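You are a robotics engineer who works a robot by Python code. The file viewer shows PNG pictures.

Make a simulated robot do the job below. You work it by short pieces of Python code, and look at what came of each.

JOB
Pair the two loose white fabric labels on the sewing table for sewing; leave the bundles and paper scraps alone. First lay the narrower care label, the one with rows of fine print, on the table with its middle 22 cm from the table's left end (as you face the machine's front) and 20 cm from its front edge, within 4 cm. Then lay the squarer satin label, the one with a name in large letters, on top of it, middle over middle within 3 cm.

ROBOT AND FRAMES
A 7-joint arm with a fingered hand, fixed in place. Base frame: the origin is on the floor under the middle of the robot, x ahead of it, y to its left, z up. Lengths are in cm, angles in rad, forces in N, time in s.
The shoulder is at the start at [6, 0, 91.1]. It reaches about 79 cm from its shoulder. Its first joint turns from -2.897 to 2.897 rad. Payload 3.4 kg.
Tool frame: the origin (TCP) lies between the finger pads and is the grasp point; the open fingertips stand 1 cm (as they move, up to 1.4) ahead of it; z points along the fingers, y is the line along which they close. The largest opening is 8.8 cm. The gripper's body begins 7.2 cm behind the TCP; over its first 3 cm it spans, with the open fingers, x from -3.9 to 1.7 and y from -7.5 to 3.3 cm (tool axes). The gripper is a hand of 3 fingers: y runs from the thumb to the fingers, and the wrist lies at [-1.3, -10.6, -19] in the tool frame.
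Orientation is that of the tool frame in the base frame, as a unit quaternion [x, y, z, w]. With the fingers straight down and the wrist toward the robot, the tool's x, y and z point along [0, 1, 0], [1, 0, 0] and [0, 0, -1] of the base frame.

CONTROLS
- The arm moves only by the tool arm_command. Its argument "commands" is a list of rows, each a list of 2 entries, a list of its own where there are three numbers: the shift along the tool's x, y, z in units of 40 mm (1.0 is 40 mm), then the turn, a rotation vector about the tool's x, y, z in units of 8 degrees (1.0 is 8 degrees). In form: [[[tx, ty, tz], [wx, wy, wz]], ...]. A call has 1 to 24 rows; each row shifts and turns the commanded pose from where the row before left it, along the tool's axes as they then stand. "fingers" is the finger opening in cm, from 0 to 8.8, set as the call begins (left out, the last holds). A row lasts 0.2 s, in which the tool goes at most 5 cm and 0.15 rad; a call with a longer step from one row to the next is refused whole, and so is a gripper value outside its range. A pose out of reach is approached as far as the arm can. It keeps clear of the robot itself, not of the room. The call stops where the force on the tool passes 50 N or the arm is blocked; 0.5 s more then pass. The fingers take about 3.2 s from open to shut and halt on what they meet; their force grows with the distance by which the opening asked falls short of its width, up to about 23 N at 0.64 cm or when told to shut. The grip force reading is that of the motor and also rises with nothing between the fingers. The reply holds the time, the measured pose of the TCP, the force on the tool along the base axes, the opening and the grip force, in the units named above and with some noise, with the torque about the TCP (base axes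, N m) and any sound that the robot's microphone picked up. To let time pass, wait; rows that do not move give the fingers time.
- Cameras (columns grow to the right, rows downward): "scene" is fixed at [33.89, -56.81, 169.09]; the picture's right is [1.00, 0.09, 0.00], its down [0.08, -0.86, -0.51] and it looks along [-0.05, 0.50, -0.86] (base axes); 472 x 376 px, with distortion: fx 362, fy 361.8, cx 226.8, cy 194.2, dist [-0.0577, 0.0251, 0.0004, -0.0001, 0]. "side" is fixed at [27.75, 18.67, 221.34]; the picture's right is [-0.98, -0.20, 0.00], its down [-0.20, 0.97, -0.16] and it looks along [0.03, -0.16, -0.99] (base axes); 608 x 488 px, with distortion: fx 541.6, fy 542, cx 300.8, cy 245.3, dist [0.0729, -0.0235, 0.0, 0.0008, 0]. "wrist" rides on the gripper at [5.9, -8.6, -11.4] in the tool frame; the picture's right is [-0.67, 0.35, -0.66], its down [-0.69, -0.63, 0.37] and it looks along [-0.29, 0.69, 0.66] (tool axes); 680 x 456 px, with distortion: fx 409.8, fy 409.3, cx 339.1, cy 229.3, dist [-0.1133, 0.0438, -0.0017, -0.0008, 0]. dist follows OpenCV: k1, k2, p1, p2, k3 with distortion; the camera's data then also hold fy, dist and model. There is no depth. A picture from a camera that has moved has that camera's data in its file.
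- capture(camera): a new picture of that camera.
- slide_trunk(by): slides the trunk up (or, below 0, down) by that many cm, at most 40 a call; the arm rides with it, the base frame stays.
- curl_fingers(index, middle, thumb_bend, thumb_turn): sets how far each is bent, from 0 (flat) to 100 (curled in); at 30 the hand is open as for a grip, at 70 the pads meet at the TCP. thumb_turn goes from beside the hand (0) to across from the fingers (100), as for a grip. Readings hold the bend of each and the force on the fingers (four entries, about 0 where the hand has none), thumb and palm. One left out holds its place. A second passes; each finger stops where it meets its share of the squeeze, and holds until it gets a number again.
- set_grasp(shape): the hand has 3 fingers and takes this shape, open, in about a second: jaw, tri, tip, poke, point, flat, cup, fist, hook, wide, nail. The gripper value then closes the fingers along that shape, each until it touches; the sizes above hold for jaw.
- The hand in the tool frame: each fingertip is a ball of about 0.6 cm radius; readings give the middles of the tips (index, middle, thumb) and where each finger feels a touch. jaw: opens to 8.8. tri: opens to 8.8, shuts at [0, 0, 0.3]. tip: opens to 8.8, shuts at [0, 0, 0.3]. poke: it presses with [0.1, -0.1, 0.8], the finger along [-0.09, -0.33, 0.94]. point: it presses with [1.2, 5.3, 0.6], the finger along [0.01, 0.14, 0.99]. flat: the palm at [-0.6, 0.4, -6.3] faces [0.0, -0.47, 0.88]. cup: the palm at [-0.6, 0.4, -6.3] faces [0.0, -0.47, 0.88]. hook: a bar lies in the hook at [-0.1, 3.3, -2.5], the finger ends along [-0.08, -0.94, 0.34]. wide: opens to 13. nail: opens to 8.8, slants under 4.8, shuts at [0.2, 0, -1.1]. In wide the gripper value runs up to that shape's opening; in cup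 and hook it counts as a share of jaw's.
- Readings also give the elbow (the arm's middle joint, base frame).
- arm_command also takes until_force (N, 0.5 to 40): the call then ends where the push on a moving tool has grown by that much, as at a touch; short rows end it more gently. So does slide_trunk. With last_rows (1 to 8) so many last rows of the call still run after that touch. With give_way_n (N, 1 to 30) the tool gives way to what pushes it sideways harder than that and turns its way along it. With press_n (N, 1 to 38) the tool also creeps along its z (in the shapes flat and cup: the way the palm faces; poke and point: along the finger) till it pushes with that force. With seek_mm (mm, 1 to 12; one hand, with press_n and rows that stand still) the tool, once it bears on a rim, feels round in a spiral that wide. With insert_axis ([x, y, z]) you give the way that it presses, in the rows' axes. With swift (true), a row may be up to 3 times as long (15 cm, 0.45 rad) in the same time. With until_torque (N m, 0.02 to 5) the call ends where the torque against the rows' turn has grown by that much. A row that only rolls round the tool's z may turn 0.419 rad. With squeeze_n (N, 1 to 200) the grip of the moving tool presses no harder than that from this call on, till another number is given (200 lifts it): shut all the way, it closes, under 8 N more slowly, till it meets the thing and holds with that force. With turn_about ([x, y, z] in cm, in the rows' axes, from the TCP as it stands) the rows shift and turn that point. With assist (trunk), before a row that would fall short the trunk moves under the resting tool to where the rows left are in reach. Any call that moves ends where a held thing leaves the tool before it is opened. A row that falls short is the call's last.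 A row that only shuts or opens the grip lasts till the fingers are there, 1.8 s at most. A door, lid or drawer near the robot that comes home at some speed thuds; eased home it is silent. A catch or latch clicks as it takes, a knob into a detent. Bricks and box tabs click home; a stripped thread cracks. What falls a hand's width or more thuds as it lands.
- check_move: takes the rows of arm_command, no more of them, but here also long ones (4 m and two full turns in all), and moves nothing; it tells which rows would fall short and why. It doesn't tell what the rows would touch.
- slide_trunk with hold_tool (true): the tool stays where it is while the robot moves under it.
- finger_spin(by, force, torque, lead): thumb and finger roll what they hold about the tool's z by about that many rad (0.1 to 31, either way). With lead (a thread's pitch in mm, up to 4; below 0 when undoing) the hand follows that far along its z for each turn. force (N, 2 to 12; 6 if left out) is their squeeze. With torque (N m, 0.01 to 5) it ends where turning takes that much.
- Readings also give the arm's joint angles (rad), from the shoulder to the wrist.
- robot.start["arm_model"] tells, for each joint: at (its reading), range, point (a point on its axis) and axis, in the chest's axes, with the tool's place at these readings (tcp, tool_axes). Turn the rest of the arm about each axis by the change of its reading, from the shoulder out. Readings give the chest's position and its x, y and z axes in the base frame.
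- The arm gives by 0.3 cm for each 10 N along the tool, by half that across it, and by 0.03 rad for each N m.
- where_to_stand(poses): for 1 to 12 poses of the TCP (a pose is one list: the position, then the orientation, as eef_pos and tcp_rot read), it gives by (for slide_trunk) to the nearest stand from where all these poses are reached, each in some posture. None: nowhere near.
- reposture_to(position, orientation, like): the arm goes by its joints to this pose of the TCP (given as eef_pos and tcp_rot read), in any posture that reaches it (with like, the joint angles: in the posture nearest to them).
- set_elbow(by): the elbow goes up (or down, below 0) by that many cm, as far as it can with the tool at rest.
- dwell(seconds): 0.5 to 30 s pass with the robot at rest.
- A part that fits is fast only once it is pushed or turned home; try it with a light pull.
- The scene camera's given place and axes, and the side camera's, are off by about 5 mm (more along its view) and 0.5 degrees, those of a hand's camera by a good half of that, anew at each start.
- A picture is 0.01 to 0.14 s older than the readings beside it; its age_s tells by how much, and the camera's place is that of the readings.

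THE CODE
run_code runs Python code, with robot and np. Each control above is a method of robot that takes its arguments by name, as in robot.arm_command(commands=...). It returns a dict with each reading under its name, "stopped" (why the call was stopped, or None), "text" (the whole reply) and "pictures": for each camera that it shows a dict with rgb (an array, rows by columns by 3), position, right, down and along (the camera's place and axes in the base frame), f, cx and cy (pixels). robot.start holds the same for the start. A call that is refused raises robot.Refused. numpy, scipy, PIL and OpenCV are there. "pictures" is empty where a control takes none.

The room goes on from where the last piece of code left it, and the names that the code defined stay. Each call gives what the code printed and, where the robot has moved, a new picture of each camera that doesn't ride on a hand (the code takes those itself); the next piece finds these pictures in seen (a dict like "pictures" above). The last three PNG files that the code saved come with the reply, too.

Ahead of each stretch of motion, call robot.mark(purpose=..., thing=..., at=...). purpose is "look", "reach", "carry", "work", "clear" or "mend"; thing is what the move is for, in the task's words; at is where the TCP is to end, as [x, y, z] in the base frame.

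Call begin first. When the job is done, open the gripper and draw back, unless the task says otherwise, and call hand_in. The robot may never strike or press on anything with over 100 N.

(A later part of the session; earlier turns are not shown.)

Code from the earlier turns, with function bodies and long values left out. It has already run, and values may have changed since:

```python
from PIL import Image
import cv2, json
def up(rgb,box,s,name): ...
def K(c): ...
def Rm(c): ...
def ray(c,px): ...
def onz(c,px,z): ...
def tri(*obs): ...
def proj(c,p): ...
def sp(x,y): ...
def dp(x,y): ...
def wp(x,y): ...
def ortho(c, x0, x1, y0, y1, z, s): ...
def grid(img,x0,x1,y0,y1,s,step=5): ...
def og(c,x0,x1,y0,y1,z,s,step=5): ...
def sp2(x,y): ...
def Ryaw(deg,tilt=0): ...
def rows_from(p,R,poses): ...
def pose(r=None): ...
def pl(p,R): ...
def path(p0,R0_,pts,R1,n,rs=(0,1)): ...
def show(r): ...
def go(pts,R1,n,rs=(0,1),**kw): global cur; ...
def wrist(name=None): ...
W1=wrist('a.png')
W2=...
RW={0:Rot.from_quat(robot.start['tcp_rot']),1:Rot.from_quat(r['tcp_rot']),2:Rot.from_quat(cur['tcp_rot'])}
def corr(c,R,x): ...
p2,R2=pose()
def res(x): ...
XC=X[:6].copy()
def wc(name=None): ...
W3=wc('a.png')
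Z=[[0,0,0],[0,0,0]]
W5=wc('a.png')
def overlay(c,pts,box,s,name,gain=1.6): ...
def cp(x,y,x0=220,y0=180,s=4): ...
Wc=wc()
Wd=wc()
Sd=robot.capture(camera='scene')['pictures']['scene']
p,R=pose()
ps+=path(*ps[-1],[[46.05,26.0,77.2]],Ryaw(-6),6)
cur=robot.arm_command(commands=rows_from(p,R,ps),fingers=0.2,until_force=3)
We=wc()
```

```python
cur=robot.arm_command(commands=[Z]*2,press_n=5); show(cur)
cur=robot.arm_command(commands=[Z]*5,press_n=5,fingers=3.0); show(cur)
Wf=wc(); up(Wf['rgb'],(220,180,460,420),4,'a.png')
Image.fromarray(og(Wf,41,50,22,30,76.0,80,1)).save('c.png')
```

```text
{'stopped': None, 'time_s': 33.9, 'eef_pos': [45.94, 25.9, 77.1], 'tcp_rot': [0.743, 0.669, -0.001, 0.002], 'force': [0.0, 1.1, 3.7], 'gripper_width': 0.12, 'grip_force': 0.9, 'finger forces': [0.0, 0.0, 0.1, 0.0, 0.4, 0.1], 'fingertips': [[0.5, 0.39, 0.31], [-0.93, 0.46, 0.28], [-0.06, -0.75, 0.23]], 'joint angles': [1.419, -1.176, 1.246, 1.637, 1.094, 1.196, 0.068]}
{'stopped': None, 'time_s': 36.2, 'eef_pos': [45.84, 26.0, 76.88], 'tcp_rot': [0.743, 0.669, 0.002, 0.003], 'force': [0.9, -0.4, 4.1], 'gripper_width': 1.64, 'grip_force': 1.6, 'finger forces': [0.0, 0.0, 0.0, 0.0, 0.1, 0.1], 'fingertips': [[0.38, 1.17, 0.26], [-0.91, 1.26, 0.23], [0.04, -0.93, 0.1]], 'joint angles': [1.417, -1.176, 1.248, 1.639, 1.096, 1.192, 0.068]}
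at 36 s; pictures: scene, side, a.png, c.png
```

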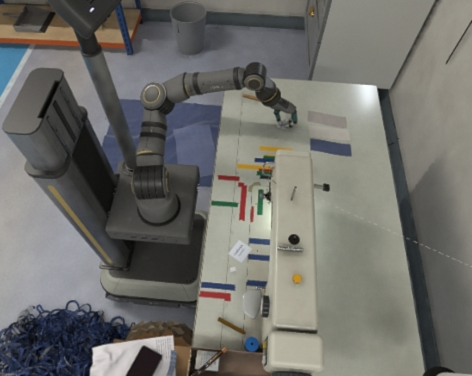

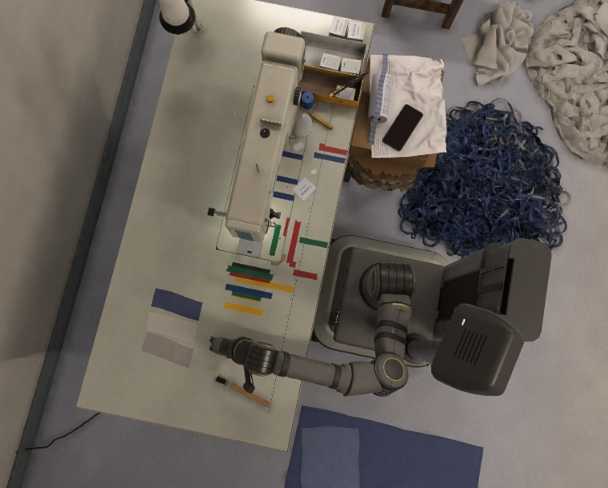

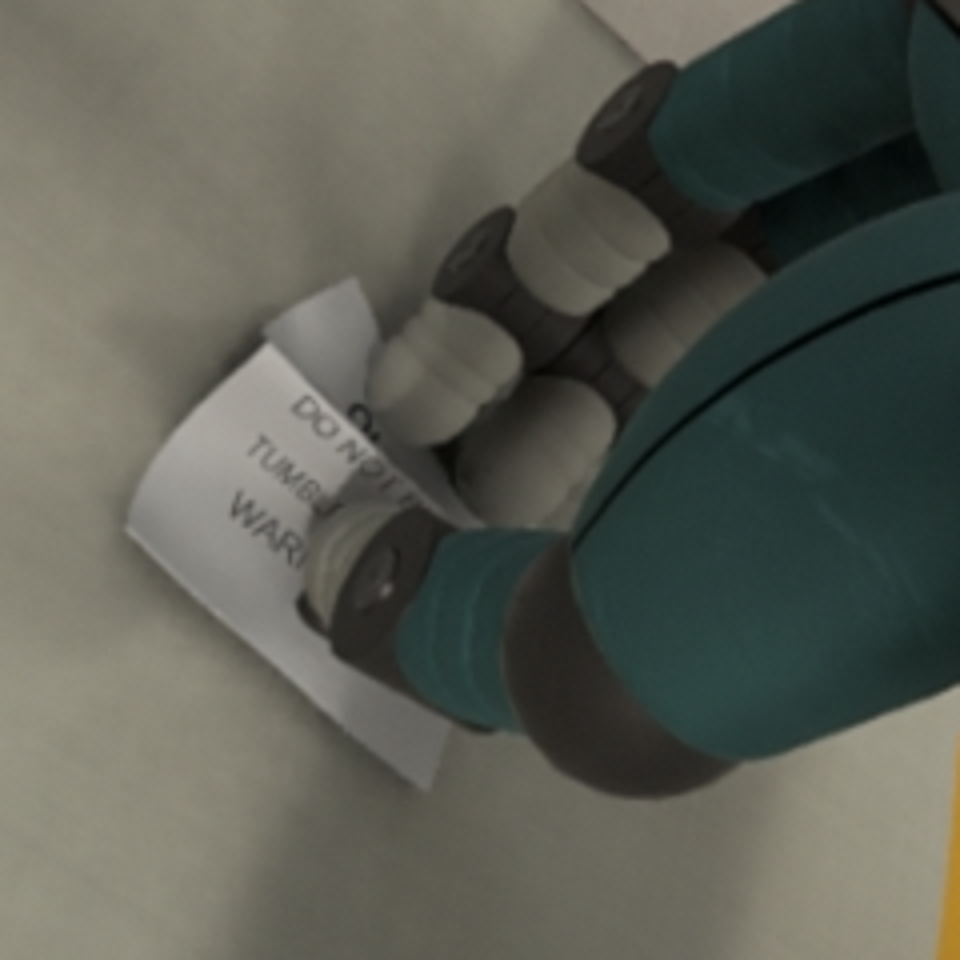

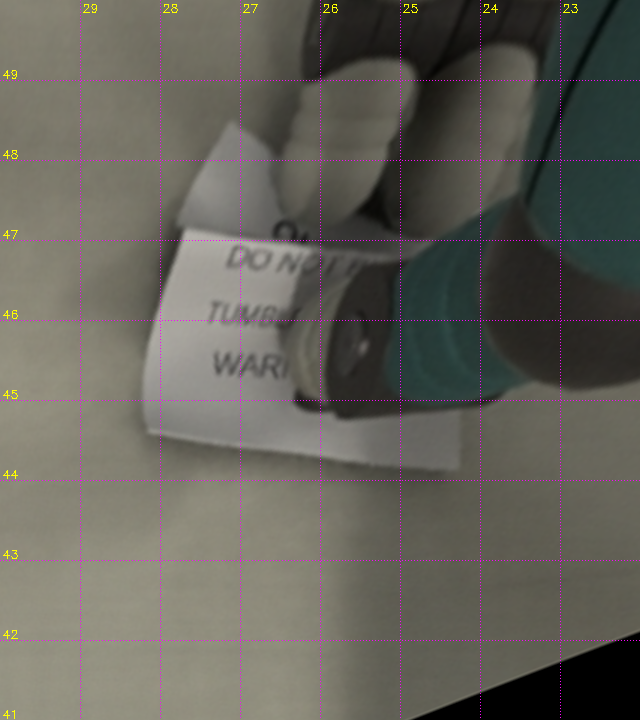

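```python
print(cur['text'])
def wavg(n=5):
    ims=[wc() for _ in range(n)]
    m=dict(ims[0]); m['rgb']=np.mean([i['rgb'] for i in ims],0).astype('u1'); return m
def savg(cam,n=6):
    ims=[robot.capture(camera=cam)['pictures'][cam] for _ in range(n)]
    m=dict(ims[0]); m['rgb']=np.mean([i['rgb'] for i in ims],0).astype('u1'); return m
Wg=wavg(); overlay(Wg,[],(240,235,390,385),7,'a.png',1.4)
Sg=savg('scene'); up(Sg['rgb'],(262,102,306,142),20,'b.png')
```

```text
time_s: 36.2
eef_pos: [45.84, 26.0, 76.88]
tcp_rot: [0.743, 0.669, 0.002, 0.003]
force: [0.9, -0.4, 4.1]
mean force: [0.26, -0.03, 3.19]
ft_torque: [-0.01, -0.01, -0.01]
gripper_width: 1.64
grip_force: 1.6
shape: jaw
bend: [67.0, 65.0, 64.0, 100.0]
finger forces: [0.0, 0.0, 0.0, 0.0, 0.1, 0.1]
fingertips: [[0.38, 1.17, 0.26], [-0.91, 1.26, 0.23], [0.04, -0.93, 0.1]]
joint angles: [1.417, -1.176, 1.248, 1.639, 1.096, 1.192, 0.068]
elbow: [5.48, 23.69, 86.25]
joints allow a turn about the tool's z of: [1.222, -2.443]
trunk travel left (down, up): [-22.4, 36.6]
chest position: [-0.03, 0.02, 75.25]
chest axes: [[1.0, 0.0, 0.0008], [0.0, 1.0, -0.0011], [-0.0008, 0.0011, 1.0]]
at 36 s; pictures: a.png, b.png
```

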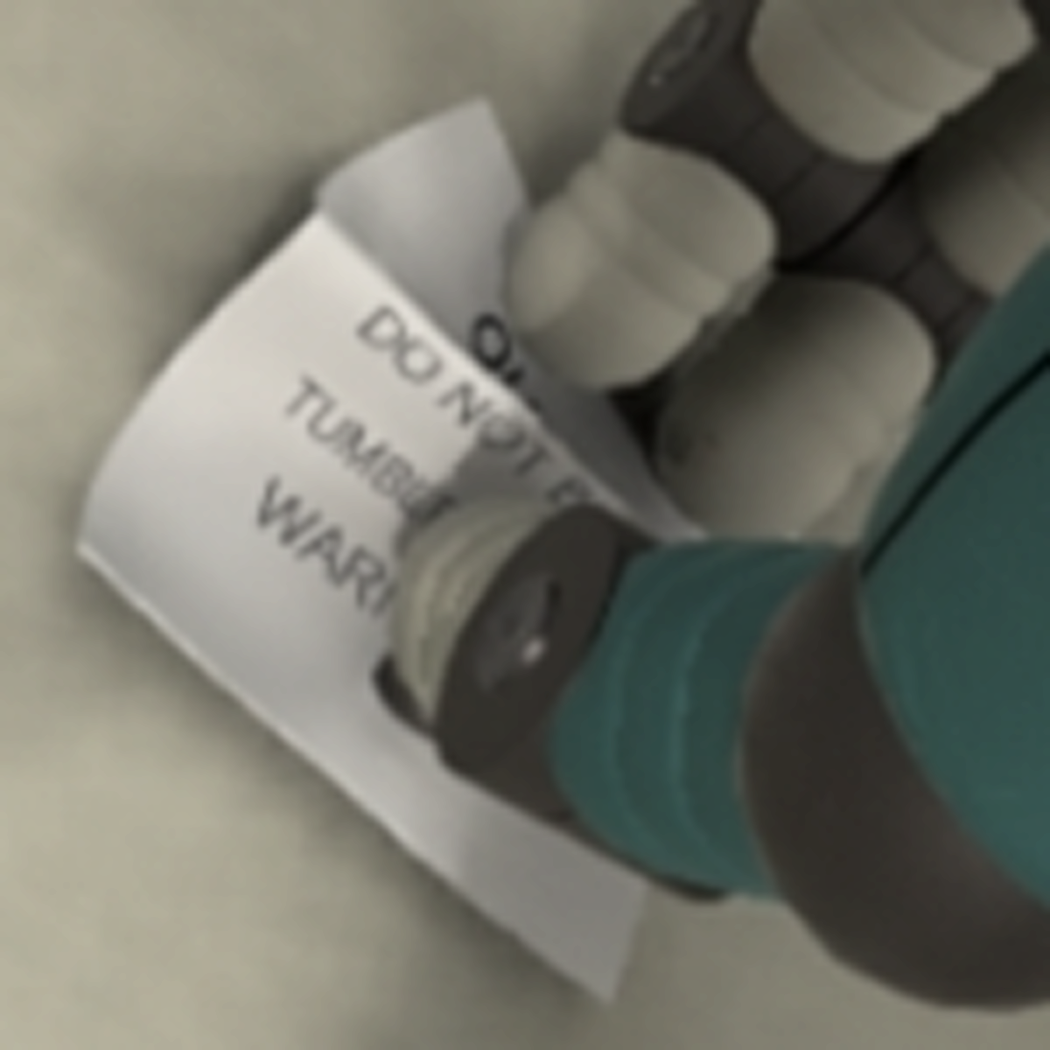

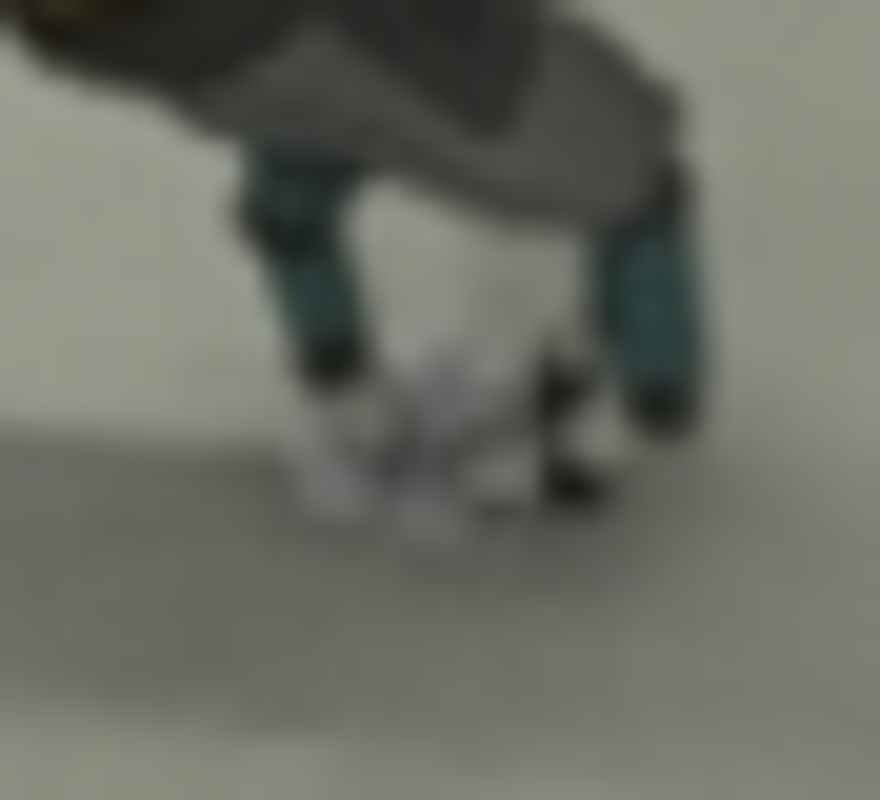

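```python
cur=robot.arm_command(commands=[Z]*6,press_n=9,fingers=4.5); print(cur['text'])
Wg=wavg(); overlay(Wg,[],(235,225,395,385),6,'a.png',1.4)
Image.fromarray(og(Wg,41,50,22,30,76.0,80,1)).save('c.png')
```

```text
time_s: 38.6
eef_pos: [46.02, 25.87, 77.01]
tcp_rot: [0.743, 0.669, 0.001, 0.002]
force: [1.3, 0.1, 7.1]
mean force: [0.13, -0.06, 5.16]
ft_torque: [-0.01, 0.03, 0.05]
gripper_width: 2.44
grip_force: 0.7
shape: jaw
bend: [59.0, 57.0, 61.0, 100.0]
finger forces: [0.0, 2.1, 0.0, 0.1, 1.1, 0.1]
fingertips: [[0.43, 1.81, 0.3], [-0.85, 1.98, 0.28], [0.01, -1.39, 0.15]]
touch: [-, [-0.71, 1.86, 0.9], [0.33, -1.74, 0.99]]
joint angles: [1.421, -1.175, 1.248, 1.635, 1.094, 1.196, 0.068]
elbow: [5.91, 24.0, 85.91]
joints allow a turn about the tool's z of: [1.222, -2.443]
trunk travel left (down, up): [-22.4, 36.6]
chest position: [-0.03, 0.02, 75.25]
chest axes: [[1.0, 0.0, 0.0008], [0.0, 1.0, -0.001], [-0.0008, 0.001, 1.0]]
at 39 s; pictures: scene, side, a.png, c.png
```

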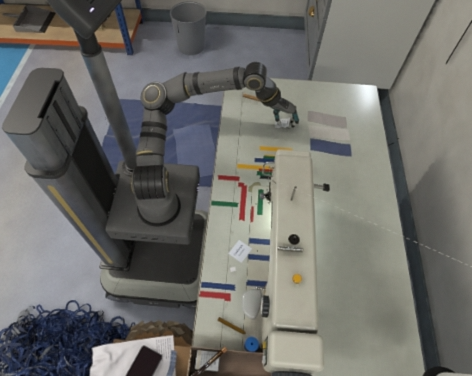

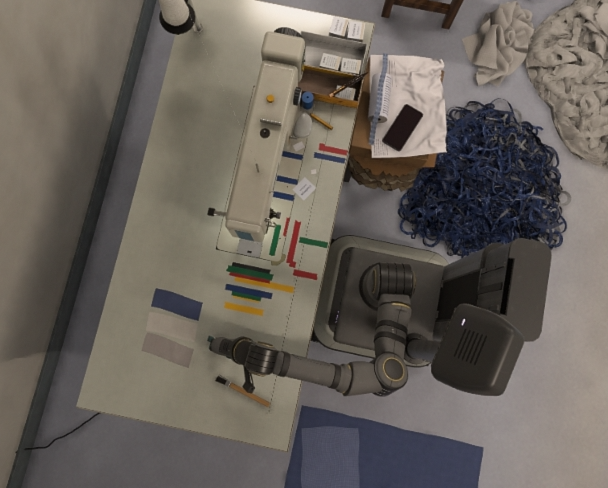

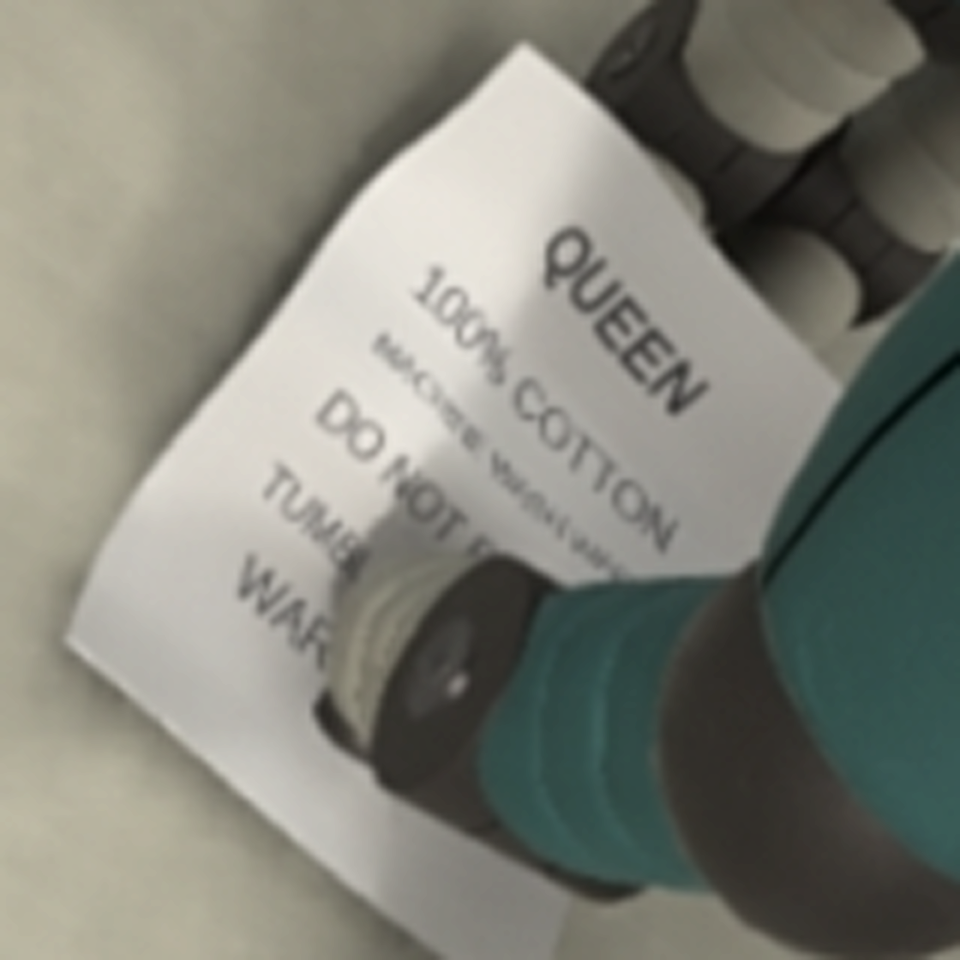

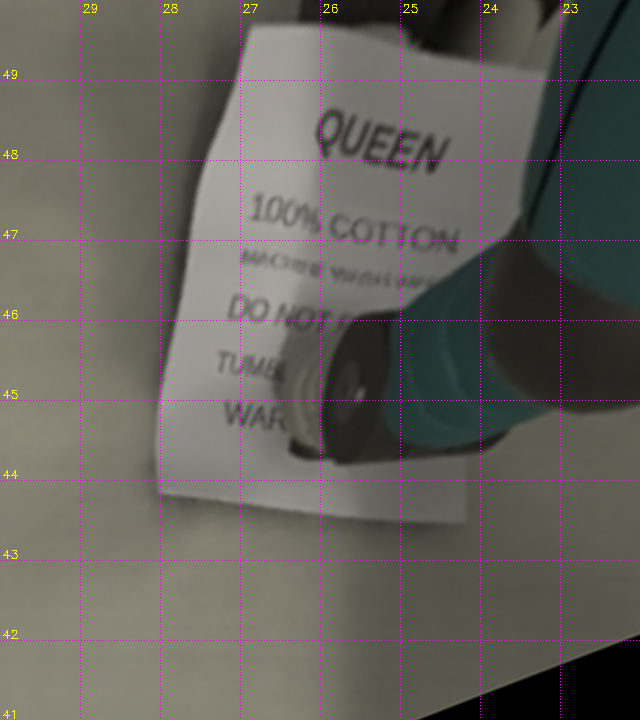

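```python
robot.mark(purpose='clear',thing='care label',at=[46.0,25.5,80.5])
cur=robot.curl_fingers(index=42,middle=42,thumb_bend=62); print(cur['text'])
Wh=wc(); overlay(Wh,[],(220,180,460,420),4,'a.png',1.3)
```

```text
time_s: 40.0
eef_pos: [46.04, 25.89, 76.98]
tcp_rot: [0.743, 0.669, 0.001, 0.004]
force: [1.8, 0.6, 5.4]
mean force: [1.16, 0.53, 7.31]
ft_torque: [-0.04, -0.13, 0.1]
gripper_width: 4.42
grip_force: 2.4
shape: fingers
bend: [41.0, 42.0, 53.0, 100.0]
finger forces: [0.0, 4.5, 0.0, 0.0, 0.1, 0.1]
fingertips: [[0.48, 3.7, 0.44], [-0.91, 3.68, 0.24], [-0.14, -2.21, 0.17]]
touch: [-, [-0.77, 3.82, 0.95], -]
joint angles: [1.419, -1.176, 1.246, 1.637, 1.096, 1.192, 0.068]
elbow: [5.5, 23.53, 86.49]
trunk travel left (down, up): [-22.4, 36.6]
chest position: [-0.02, 0.03, 75.24]
chest axes: [[1.0, 0.0, 0.0008], [0.0, 1.0, -0.0011], [-0.0008, 0.0011, 1.0]]
at 40 s; pictures: scene, side, a.png
```

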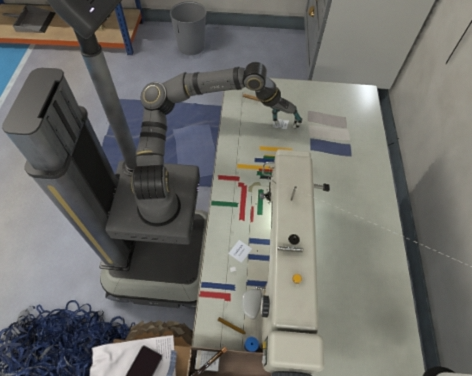

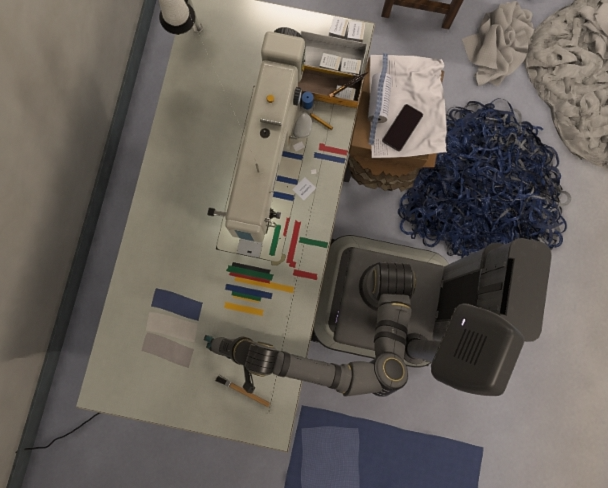

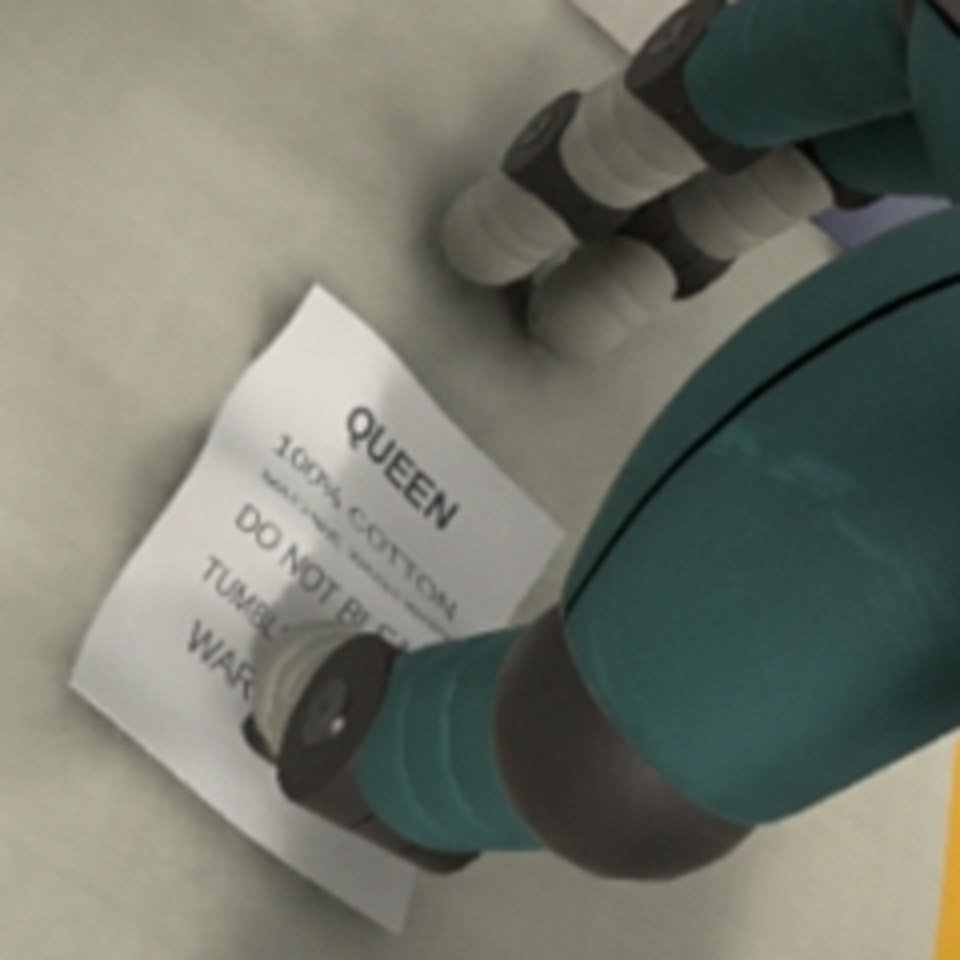

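```python
r=go([[46.0,25.9,78.6],[44.8,24.2,81.0]],Ryaw(-5),6)
Wi=wc('a.png')
Image.fromarray(np.hstack([og(Wi,41,50,22,30,75.95,60,1)])).save('b.png')
W2c=corr(W2,R2,XC); W1c=corr(W1,RW[1],XC)
Image.fromarray(np.hstack([og(c,30,40,-26,-16,75.95,42,1) for c in (W1c,W5,seen['side'])])).save('c.png')
for c,q in ((W1c,[(516,830),(593,789),(628,891)]),(W2c,[(790,798),(864,744),(917,884)]),(W3,[(918,776),(988,719),(1045,873)]),(W5,[(814,812),(889,758),(940,897)])):
    q=np.array([onz(c,wp(*a),75.95) for a in q]); d=q[1]-q[2]; print((q[0]+q[2])/2,np.linalg.norm(q[0]-q[1]),np.linalg.norm(d),np.degrees(np.arctan2(d[1],d[0])))
p,R=pose()
pts=[[38,14.5,82.5],[32.5,2,82.5],[31.8,-9,82.5],[34.0,-18.5,81.5],[34.8,-20.2,79.5]]
print(robot.check_move(commands=rows_from(p,R,path(p,R,pts,Ryaw(58),23,(0.3,0.95))+[([34.8,-20.2,76.9],Ryaw(58))]))['text'])
```

```text
{'stopped': None, 'time_s': 41.8, 'eef_pos': [44.74, 24.27, 80.58], 'tcp_rot': [0.738, 0.675, -0.002, -0.003], 'force': [-0.2, 0.8, -0.1], 'gripper_width': 4.47, 'grip_force': 0.1, 'finger forces': [0.0, 0.1, 0.0, 0.0, 0.0, 0.0], 'fingertips': [[0.48, 3.7, 0.44], [-0.95, 3.58, 0.42], [-0.14, -2.21, 0.17]], 'joint angles': [1.395, -1.1, 1.173, 1.627, 1.033, 1.257, 0.026]}
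[ 34.9  -20.08  75.95] 4.440220463253015 4.907750432808391 57.333722031501075
[ 34.86 -20.13  75.95] 4.3282300093244785 4.920395926491364 57.917059555911266
[ 34.85 -20.02  75.95] 4.541019673750343 4.7726433161062864 55.776397231559876
[ 35.04 -20.18  75.95] 4.494638620540244 4.855122971207381 56.48005991673514
every row is in reach
fingertips at the last pose, as now bent (base frame): [[36.3, -16.8, 76.5], [37.4, -17.6, 76.4], [33.7, -22.1, 76.7]]
at 42 s; pictures: scene, side, a.png, b.png, c.png
```

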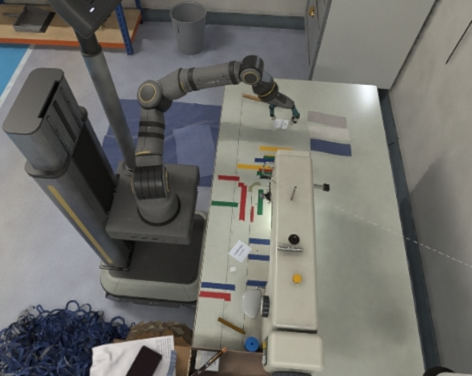

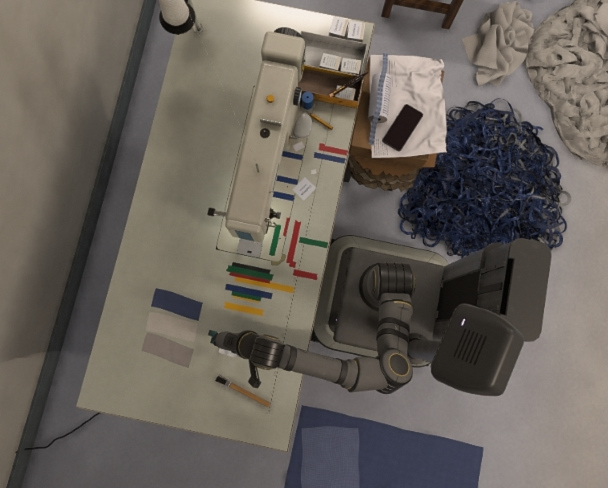

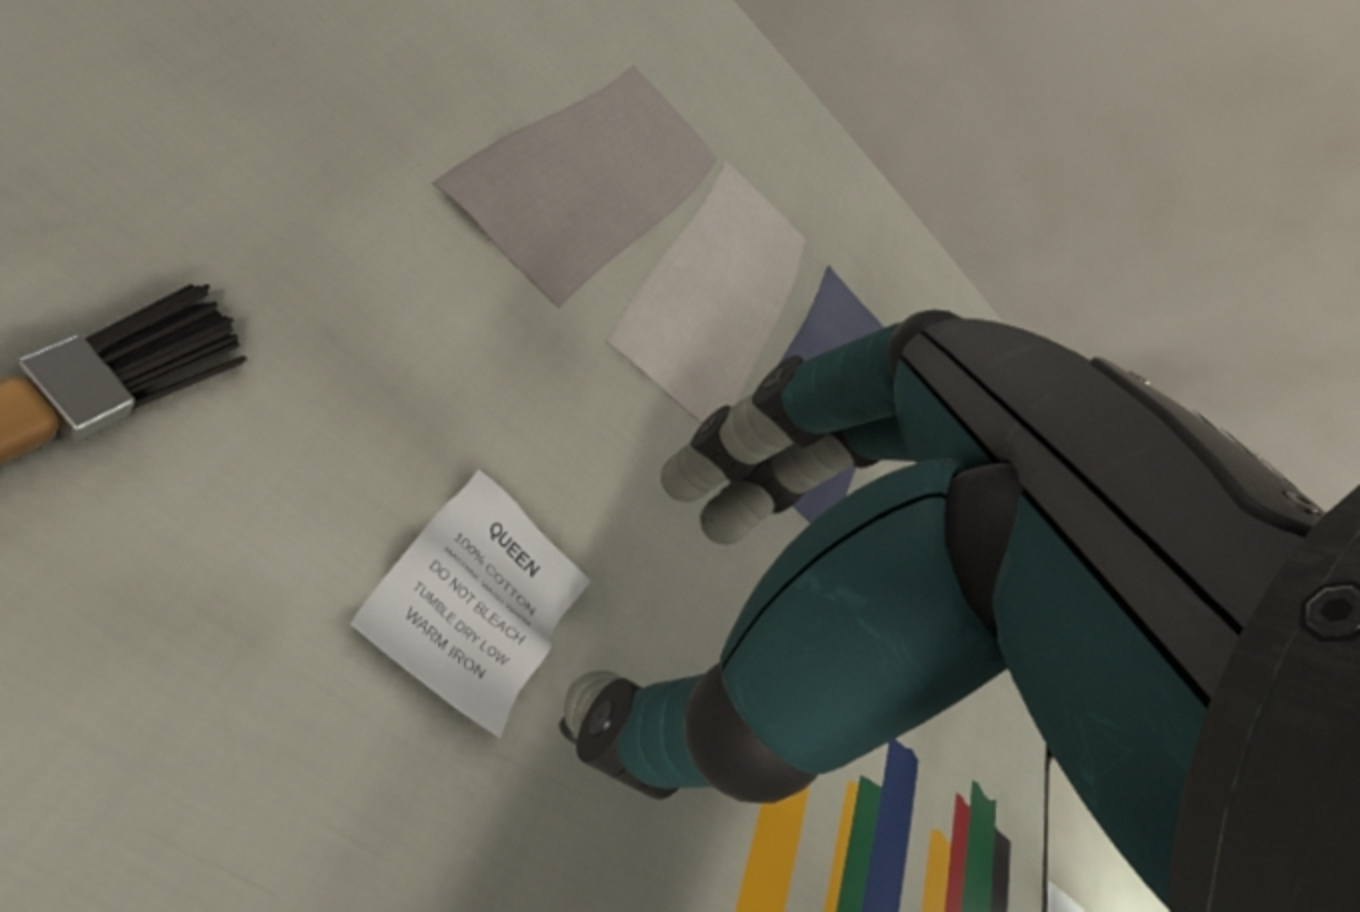

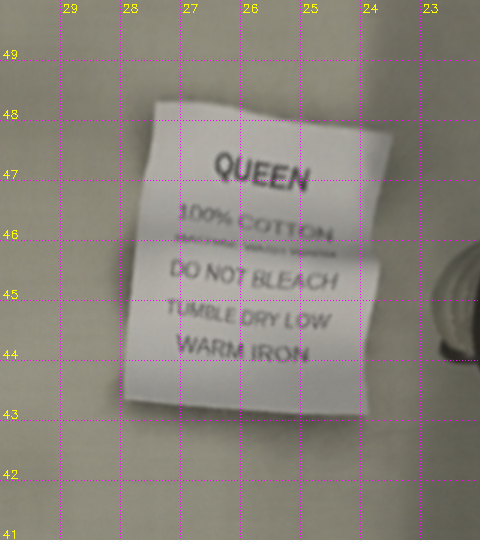

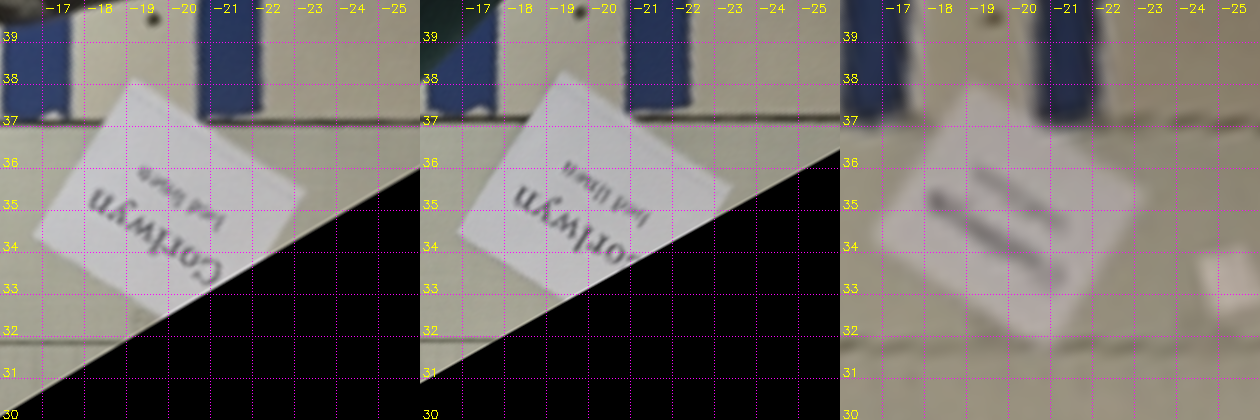

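```python
robot.mark(purpose='reach',thing='satin label',at=[34.85,-20.0,77.1])
pts=[[38,14.5,82.0],[32.5,2,82.2],[31.8,-9,82.2],[34.0,-18.3,81.0],[34.85,-20.0,79.2]]
r=go(pts,Ryaw(57),23,(0.3,0.95),fingers=2.2); print(r['shape'],r['elbow'])
Wj=wc('a.png')
im=og(Wj,30,40,-25,-15,75.95,70,1)
p,R=pose()
for t in cur['fingertips']:
    q=p+R.apply(t); cv2.circle(im,(int((-15-q[1])*70),int((40-q[0])*70)),8,(255,0,0),2)
Image.fromarray(im).save('b.png')
```

```text
{'stopped': None, 'time_s': 46.9, 'eef_pos': [34.69, -20.1, 79.11], 'tcp_rot': [0.285, 0.959, 0.001, -0.001], 'force': [-0.9, -0.4, 0.3], 'gripper_width': 2.02, 'grip_force': 0.0, 'finger forces': [0.0, 0.0, 0.0, 0.1, 0.1, 0.0], 'fingertips': [[0.41, 1.58, 0.3], [-0.9, 1.66, 0.28], [-0.02, -1.68, 0.29]], 'joint angles': [1.342, 0.166, 0.508, 1.609, 0.543, 1.576, -1.874]}
jaw [9.4, -6.8, 100.31]
at 47 s; pictures: scene, side, a.png, b.png
```

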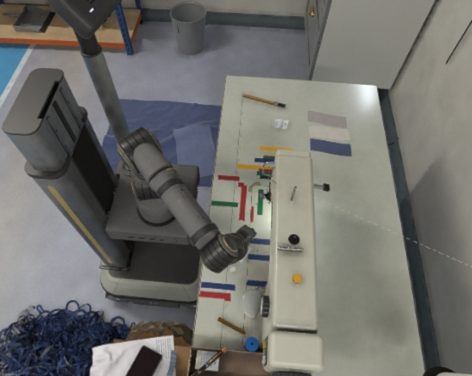

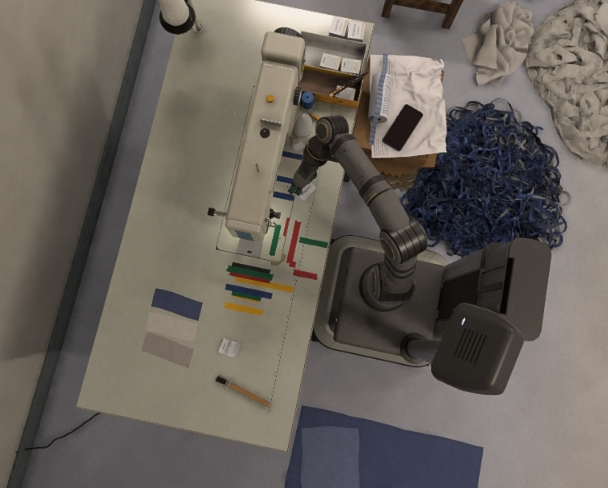

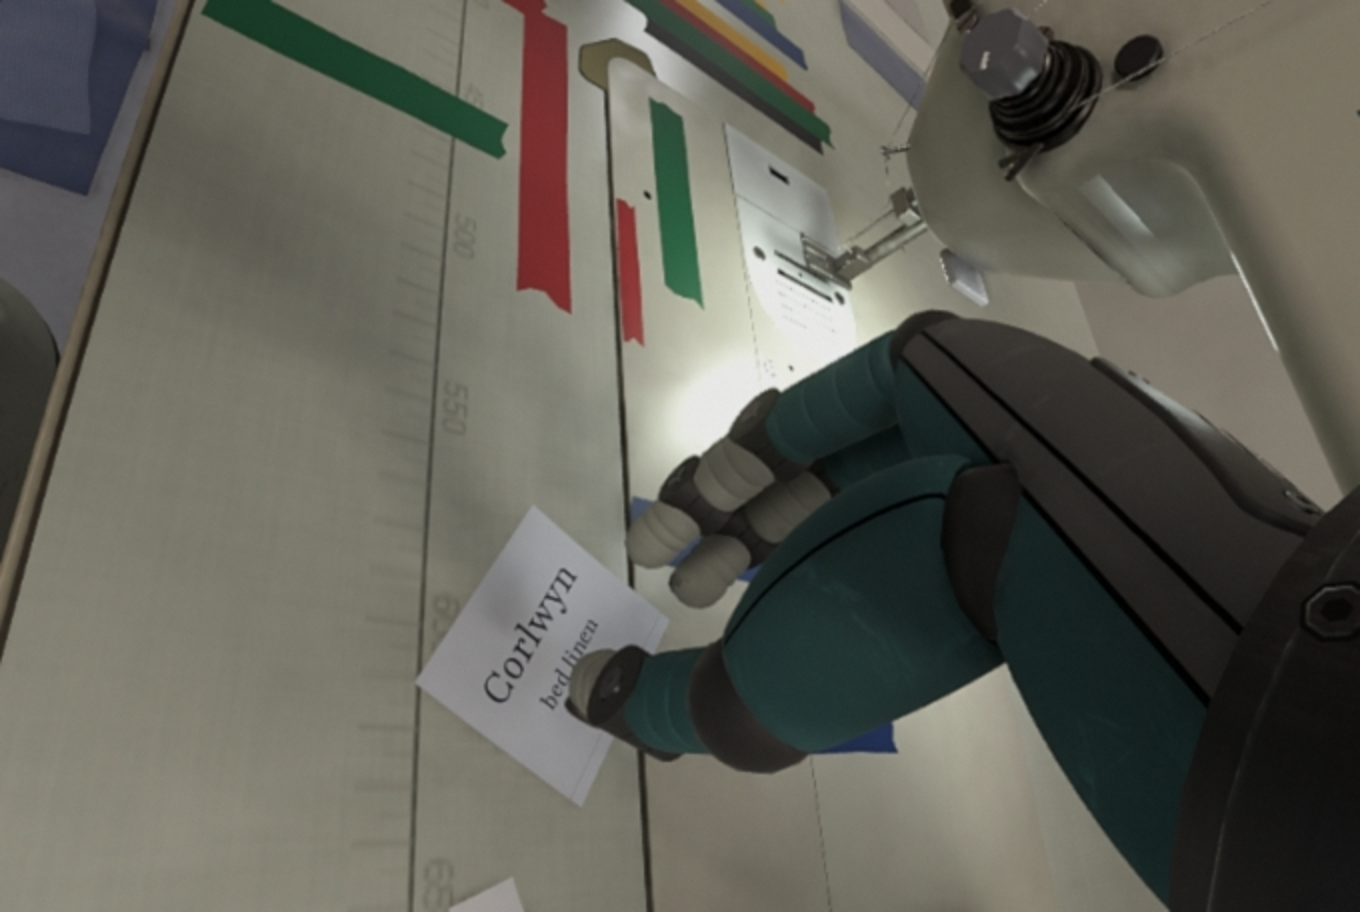

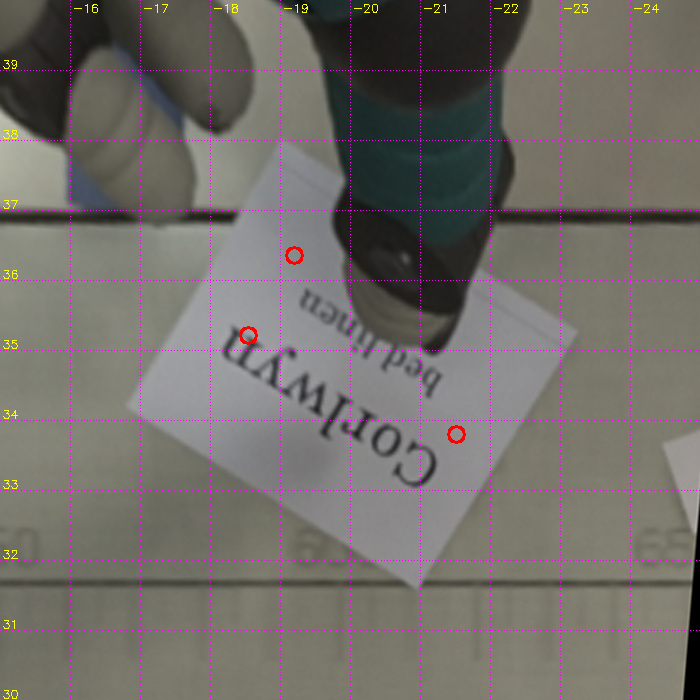

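```python
r=go([[34.75,-19.9,77.15]],Ryaw(57.5),6,until_force=2.5)
cur=robot.arm_command(commands=[Z]*3,press_n=5); show(cur)
if cur['force'][2]>2:
    cur=robot.arm_command(commands=[Z]*5,press_n=5,fingers=0.2); print(cur['text'])
Wk=wc(); overlay(Wk,[],(220,180,460,420),4,'a.png',1.3);
```

```text
{'stopped': None, 'time_s': 48.5, 'eef_pos': [34.87, -19.69, 77.22], 'tcp_rot': [0.281, 0.96, 0.001, -0.001], 'force': [0.9, -0.2, -0.3], 'gripper_width': 2.02, 'grip_force': 0.0, 'finger forces': [0.1, 0.0, 0.0, 0.1, 0.0, 0.0], 'fingertips': [[0.41, 1.58, 0.3], [-0.9, 1.66, 0.28], [-0.02, -1.68, 0.29]], 'joint angles': [1.335, 0.168, 0.506, 1.667, 0.541, 1.525, -1.908]}
{'stopped': None, 'time_s': 49.8, 'eef_pos': [34.81, -19.86, 77.01], 'tcp_rot': [0.281, 0.96, 0.0, -0.001], 'force': [0.2, -0.5, 6.7], 'gripper_width': 2.28, 'grip_force': 0.0, 'finger forces': [0.1, 0.1, 0.0, 0.1, 3.5, 0.1], 'fingertips': [[0.59, 1.73, 0.37], [-0.9, 1.66, 0.28], [-0.04, -1.74, 0.2]], 'joint angles': [1.335, 0.169, 0.504, 1.672, 0.539, 1.518, -1.915]}
time_s: 52.2
eef_pos: [34.92, -19.86, 77.02]
tcp_rot: [0.281, 0.96, 0.003, -0.001]
force: [1.4, 0.3, 6.8]
mean force: [0.01, -0.14, 4.4]
ft_torque: [0.03, -0.02, 0.01]
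gripper_width: 0.12
grip_force: 1.3
shape: jaw
bend: [70.0, 71.0, 72.0, 100.0]
finger forces: [0.7, 0.1, 0.0, 0.1, 0.1, 0.0]
fingertips: [[0.53, 0.58, 0.32], [-0.84, 0.39, 0.38], [0.06, -0.47, 0.19]]
touch: [[0.89, 0.58, 1.03], -, -]
joint angles: [1.333, 0.171, 0.504, 1.674, 0.543, 1.518, -1.915]
elbow: [9.15, -6.88, 99.87]
joints allow a turn about the tool's z of: [4.189, -1.047]
trunk travel left (down, up): [-22.5, 36.5]
chest position: [-0.12, -0.01, 75.12]
chest axes: [[1.0, 0.0, 0.0008], [0.0, 1.0, -0.0003], [-0.0008, 0.0003, 1.0]]
at 52 s; pictures: scene, side, a.png
```

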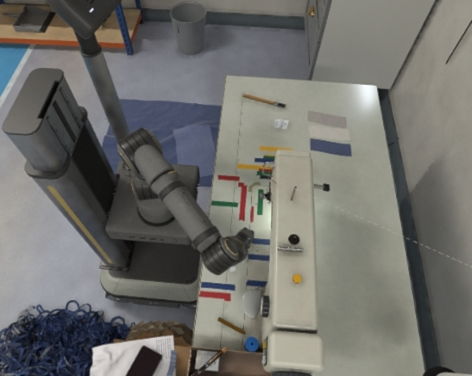

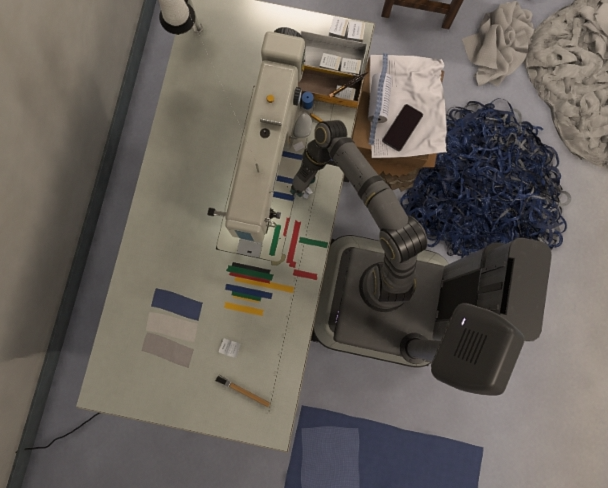

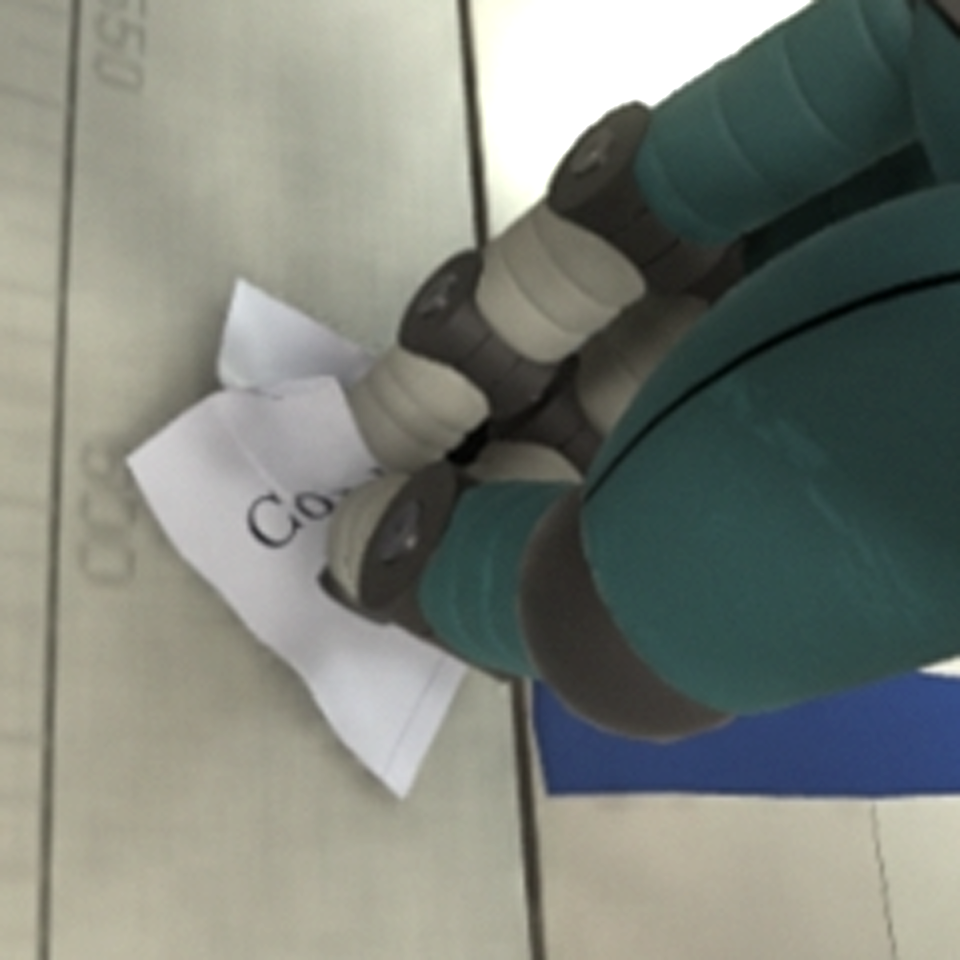

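```python
robot.mark(purpose='carry',thing='satin label',at=[45.6,25.8,77.2])
r=go([[34.85,-19.8,78.6],[34.1,-18.3,81.0]],Ryaw(56),7)
Wl=wc('a.png')
```

```text
{'stopped': 'stopped in row 4: the held thing left the tool; the commanded pose is now the measured one', 'time_s': 53.3, 'eef_pos': [34.8, -19.75, 78.7], 'tcp_rot': [0.285, 0.959, -0.003, 0.0], 'force': [-0.7, -0.4, 0.2], 'gripper_width': 0.21, 'grip_force': 0.2, 'finger forces': [0.1, 0.0, 0.1, 0.1, 0.0, 0.1], 'fingertips': [[0.48, 0.76, 0.31], [-0.9, 0.7, 0.41], [-0.02, -0.79, 0.15]], 'joint angles': [1.335, 0.145, 0.499, 1.641, 0.55, 1.557, -1.887]}
at 53 s; pictures: scene, side, a.png
```

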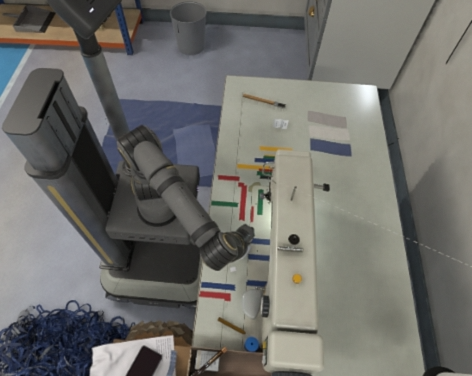

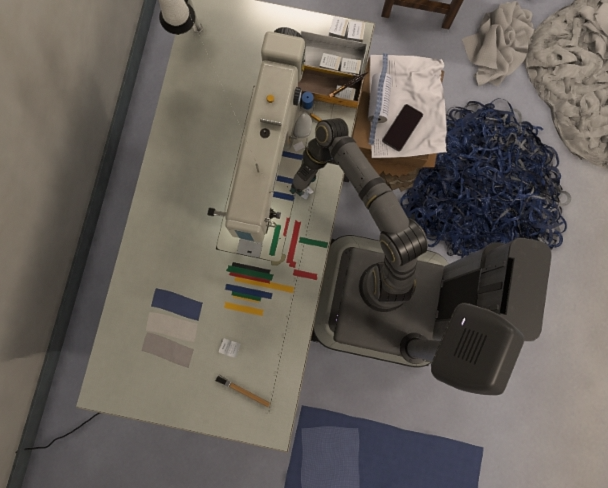

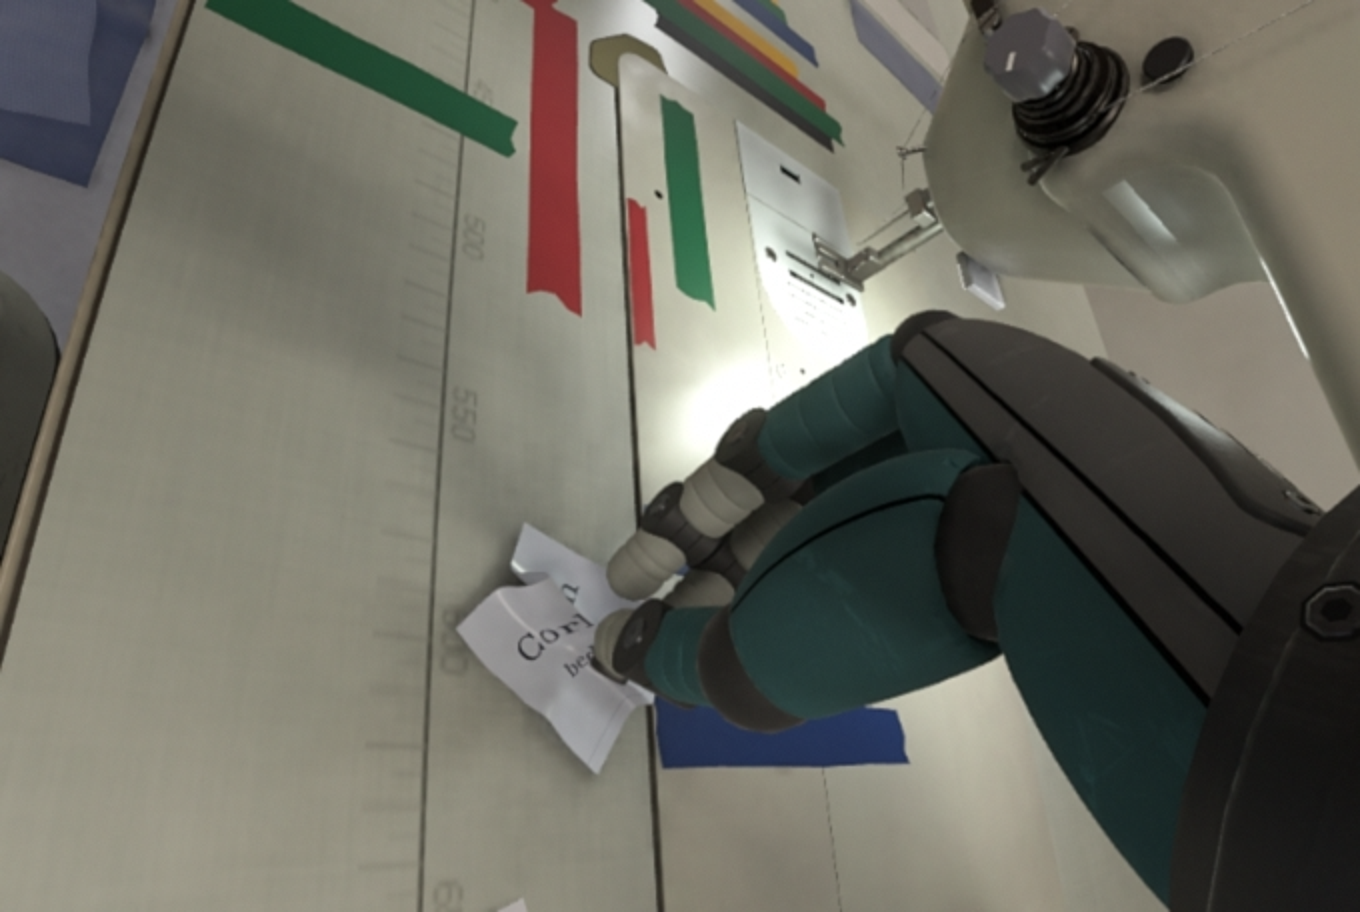

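```python
Wl=wavg()
im=og(Wl,30,40,-25,-15,76.0,80,1)
p,R=pose()
for t in cur['fingertips']:
    q=p+R.apply(t); cv2.circle(im,(int((-15-q[1])*80),int((40-q[0])*80)),8,(255,0,0),2)
Image.fromarray(im).save('b.png')
overlay(Wl,[],(210,240,370,400),6,'a.png',1.3)
for a in [(525,522),(456,628),(596,774),(510,566),(499,587)]:
    print(R.inv().apply(onz(Wl,wp(*a),76.05)-p))
for z in (76.6,77,77.3): print(R.inv().apply(onz(Wl,wp(549,577),z)-p),R.inv().apply(onz(Wl,wp(585,613),z)-p))
```

```text
[2.35 1.56 2.64]
[ 2.27 -1.32  2.65]
[-1.83 -1.83  2.66]
[2.08 0.51 2.64]
[ 2.02 -0.03  2.65]
[1.42 0.58 2.09] [0.34 0.51 2.1 ]
[1.56 0.31 1.7 ] [0.51 0.24 1.7 ]
[1.66 0.11 1.4 ] [0.64 0.05 1.4 ]
at 53 s; pictures: b.png, a.png
```

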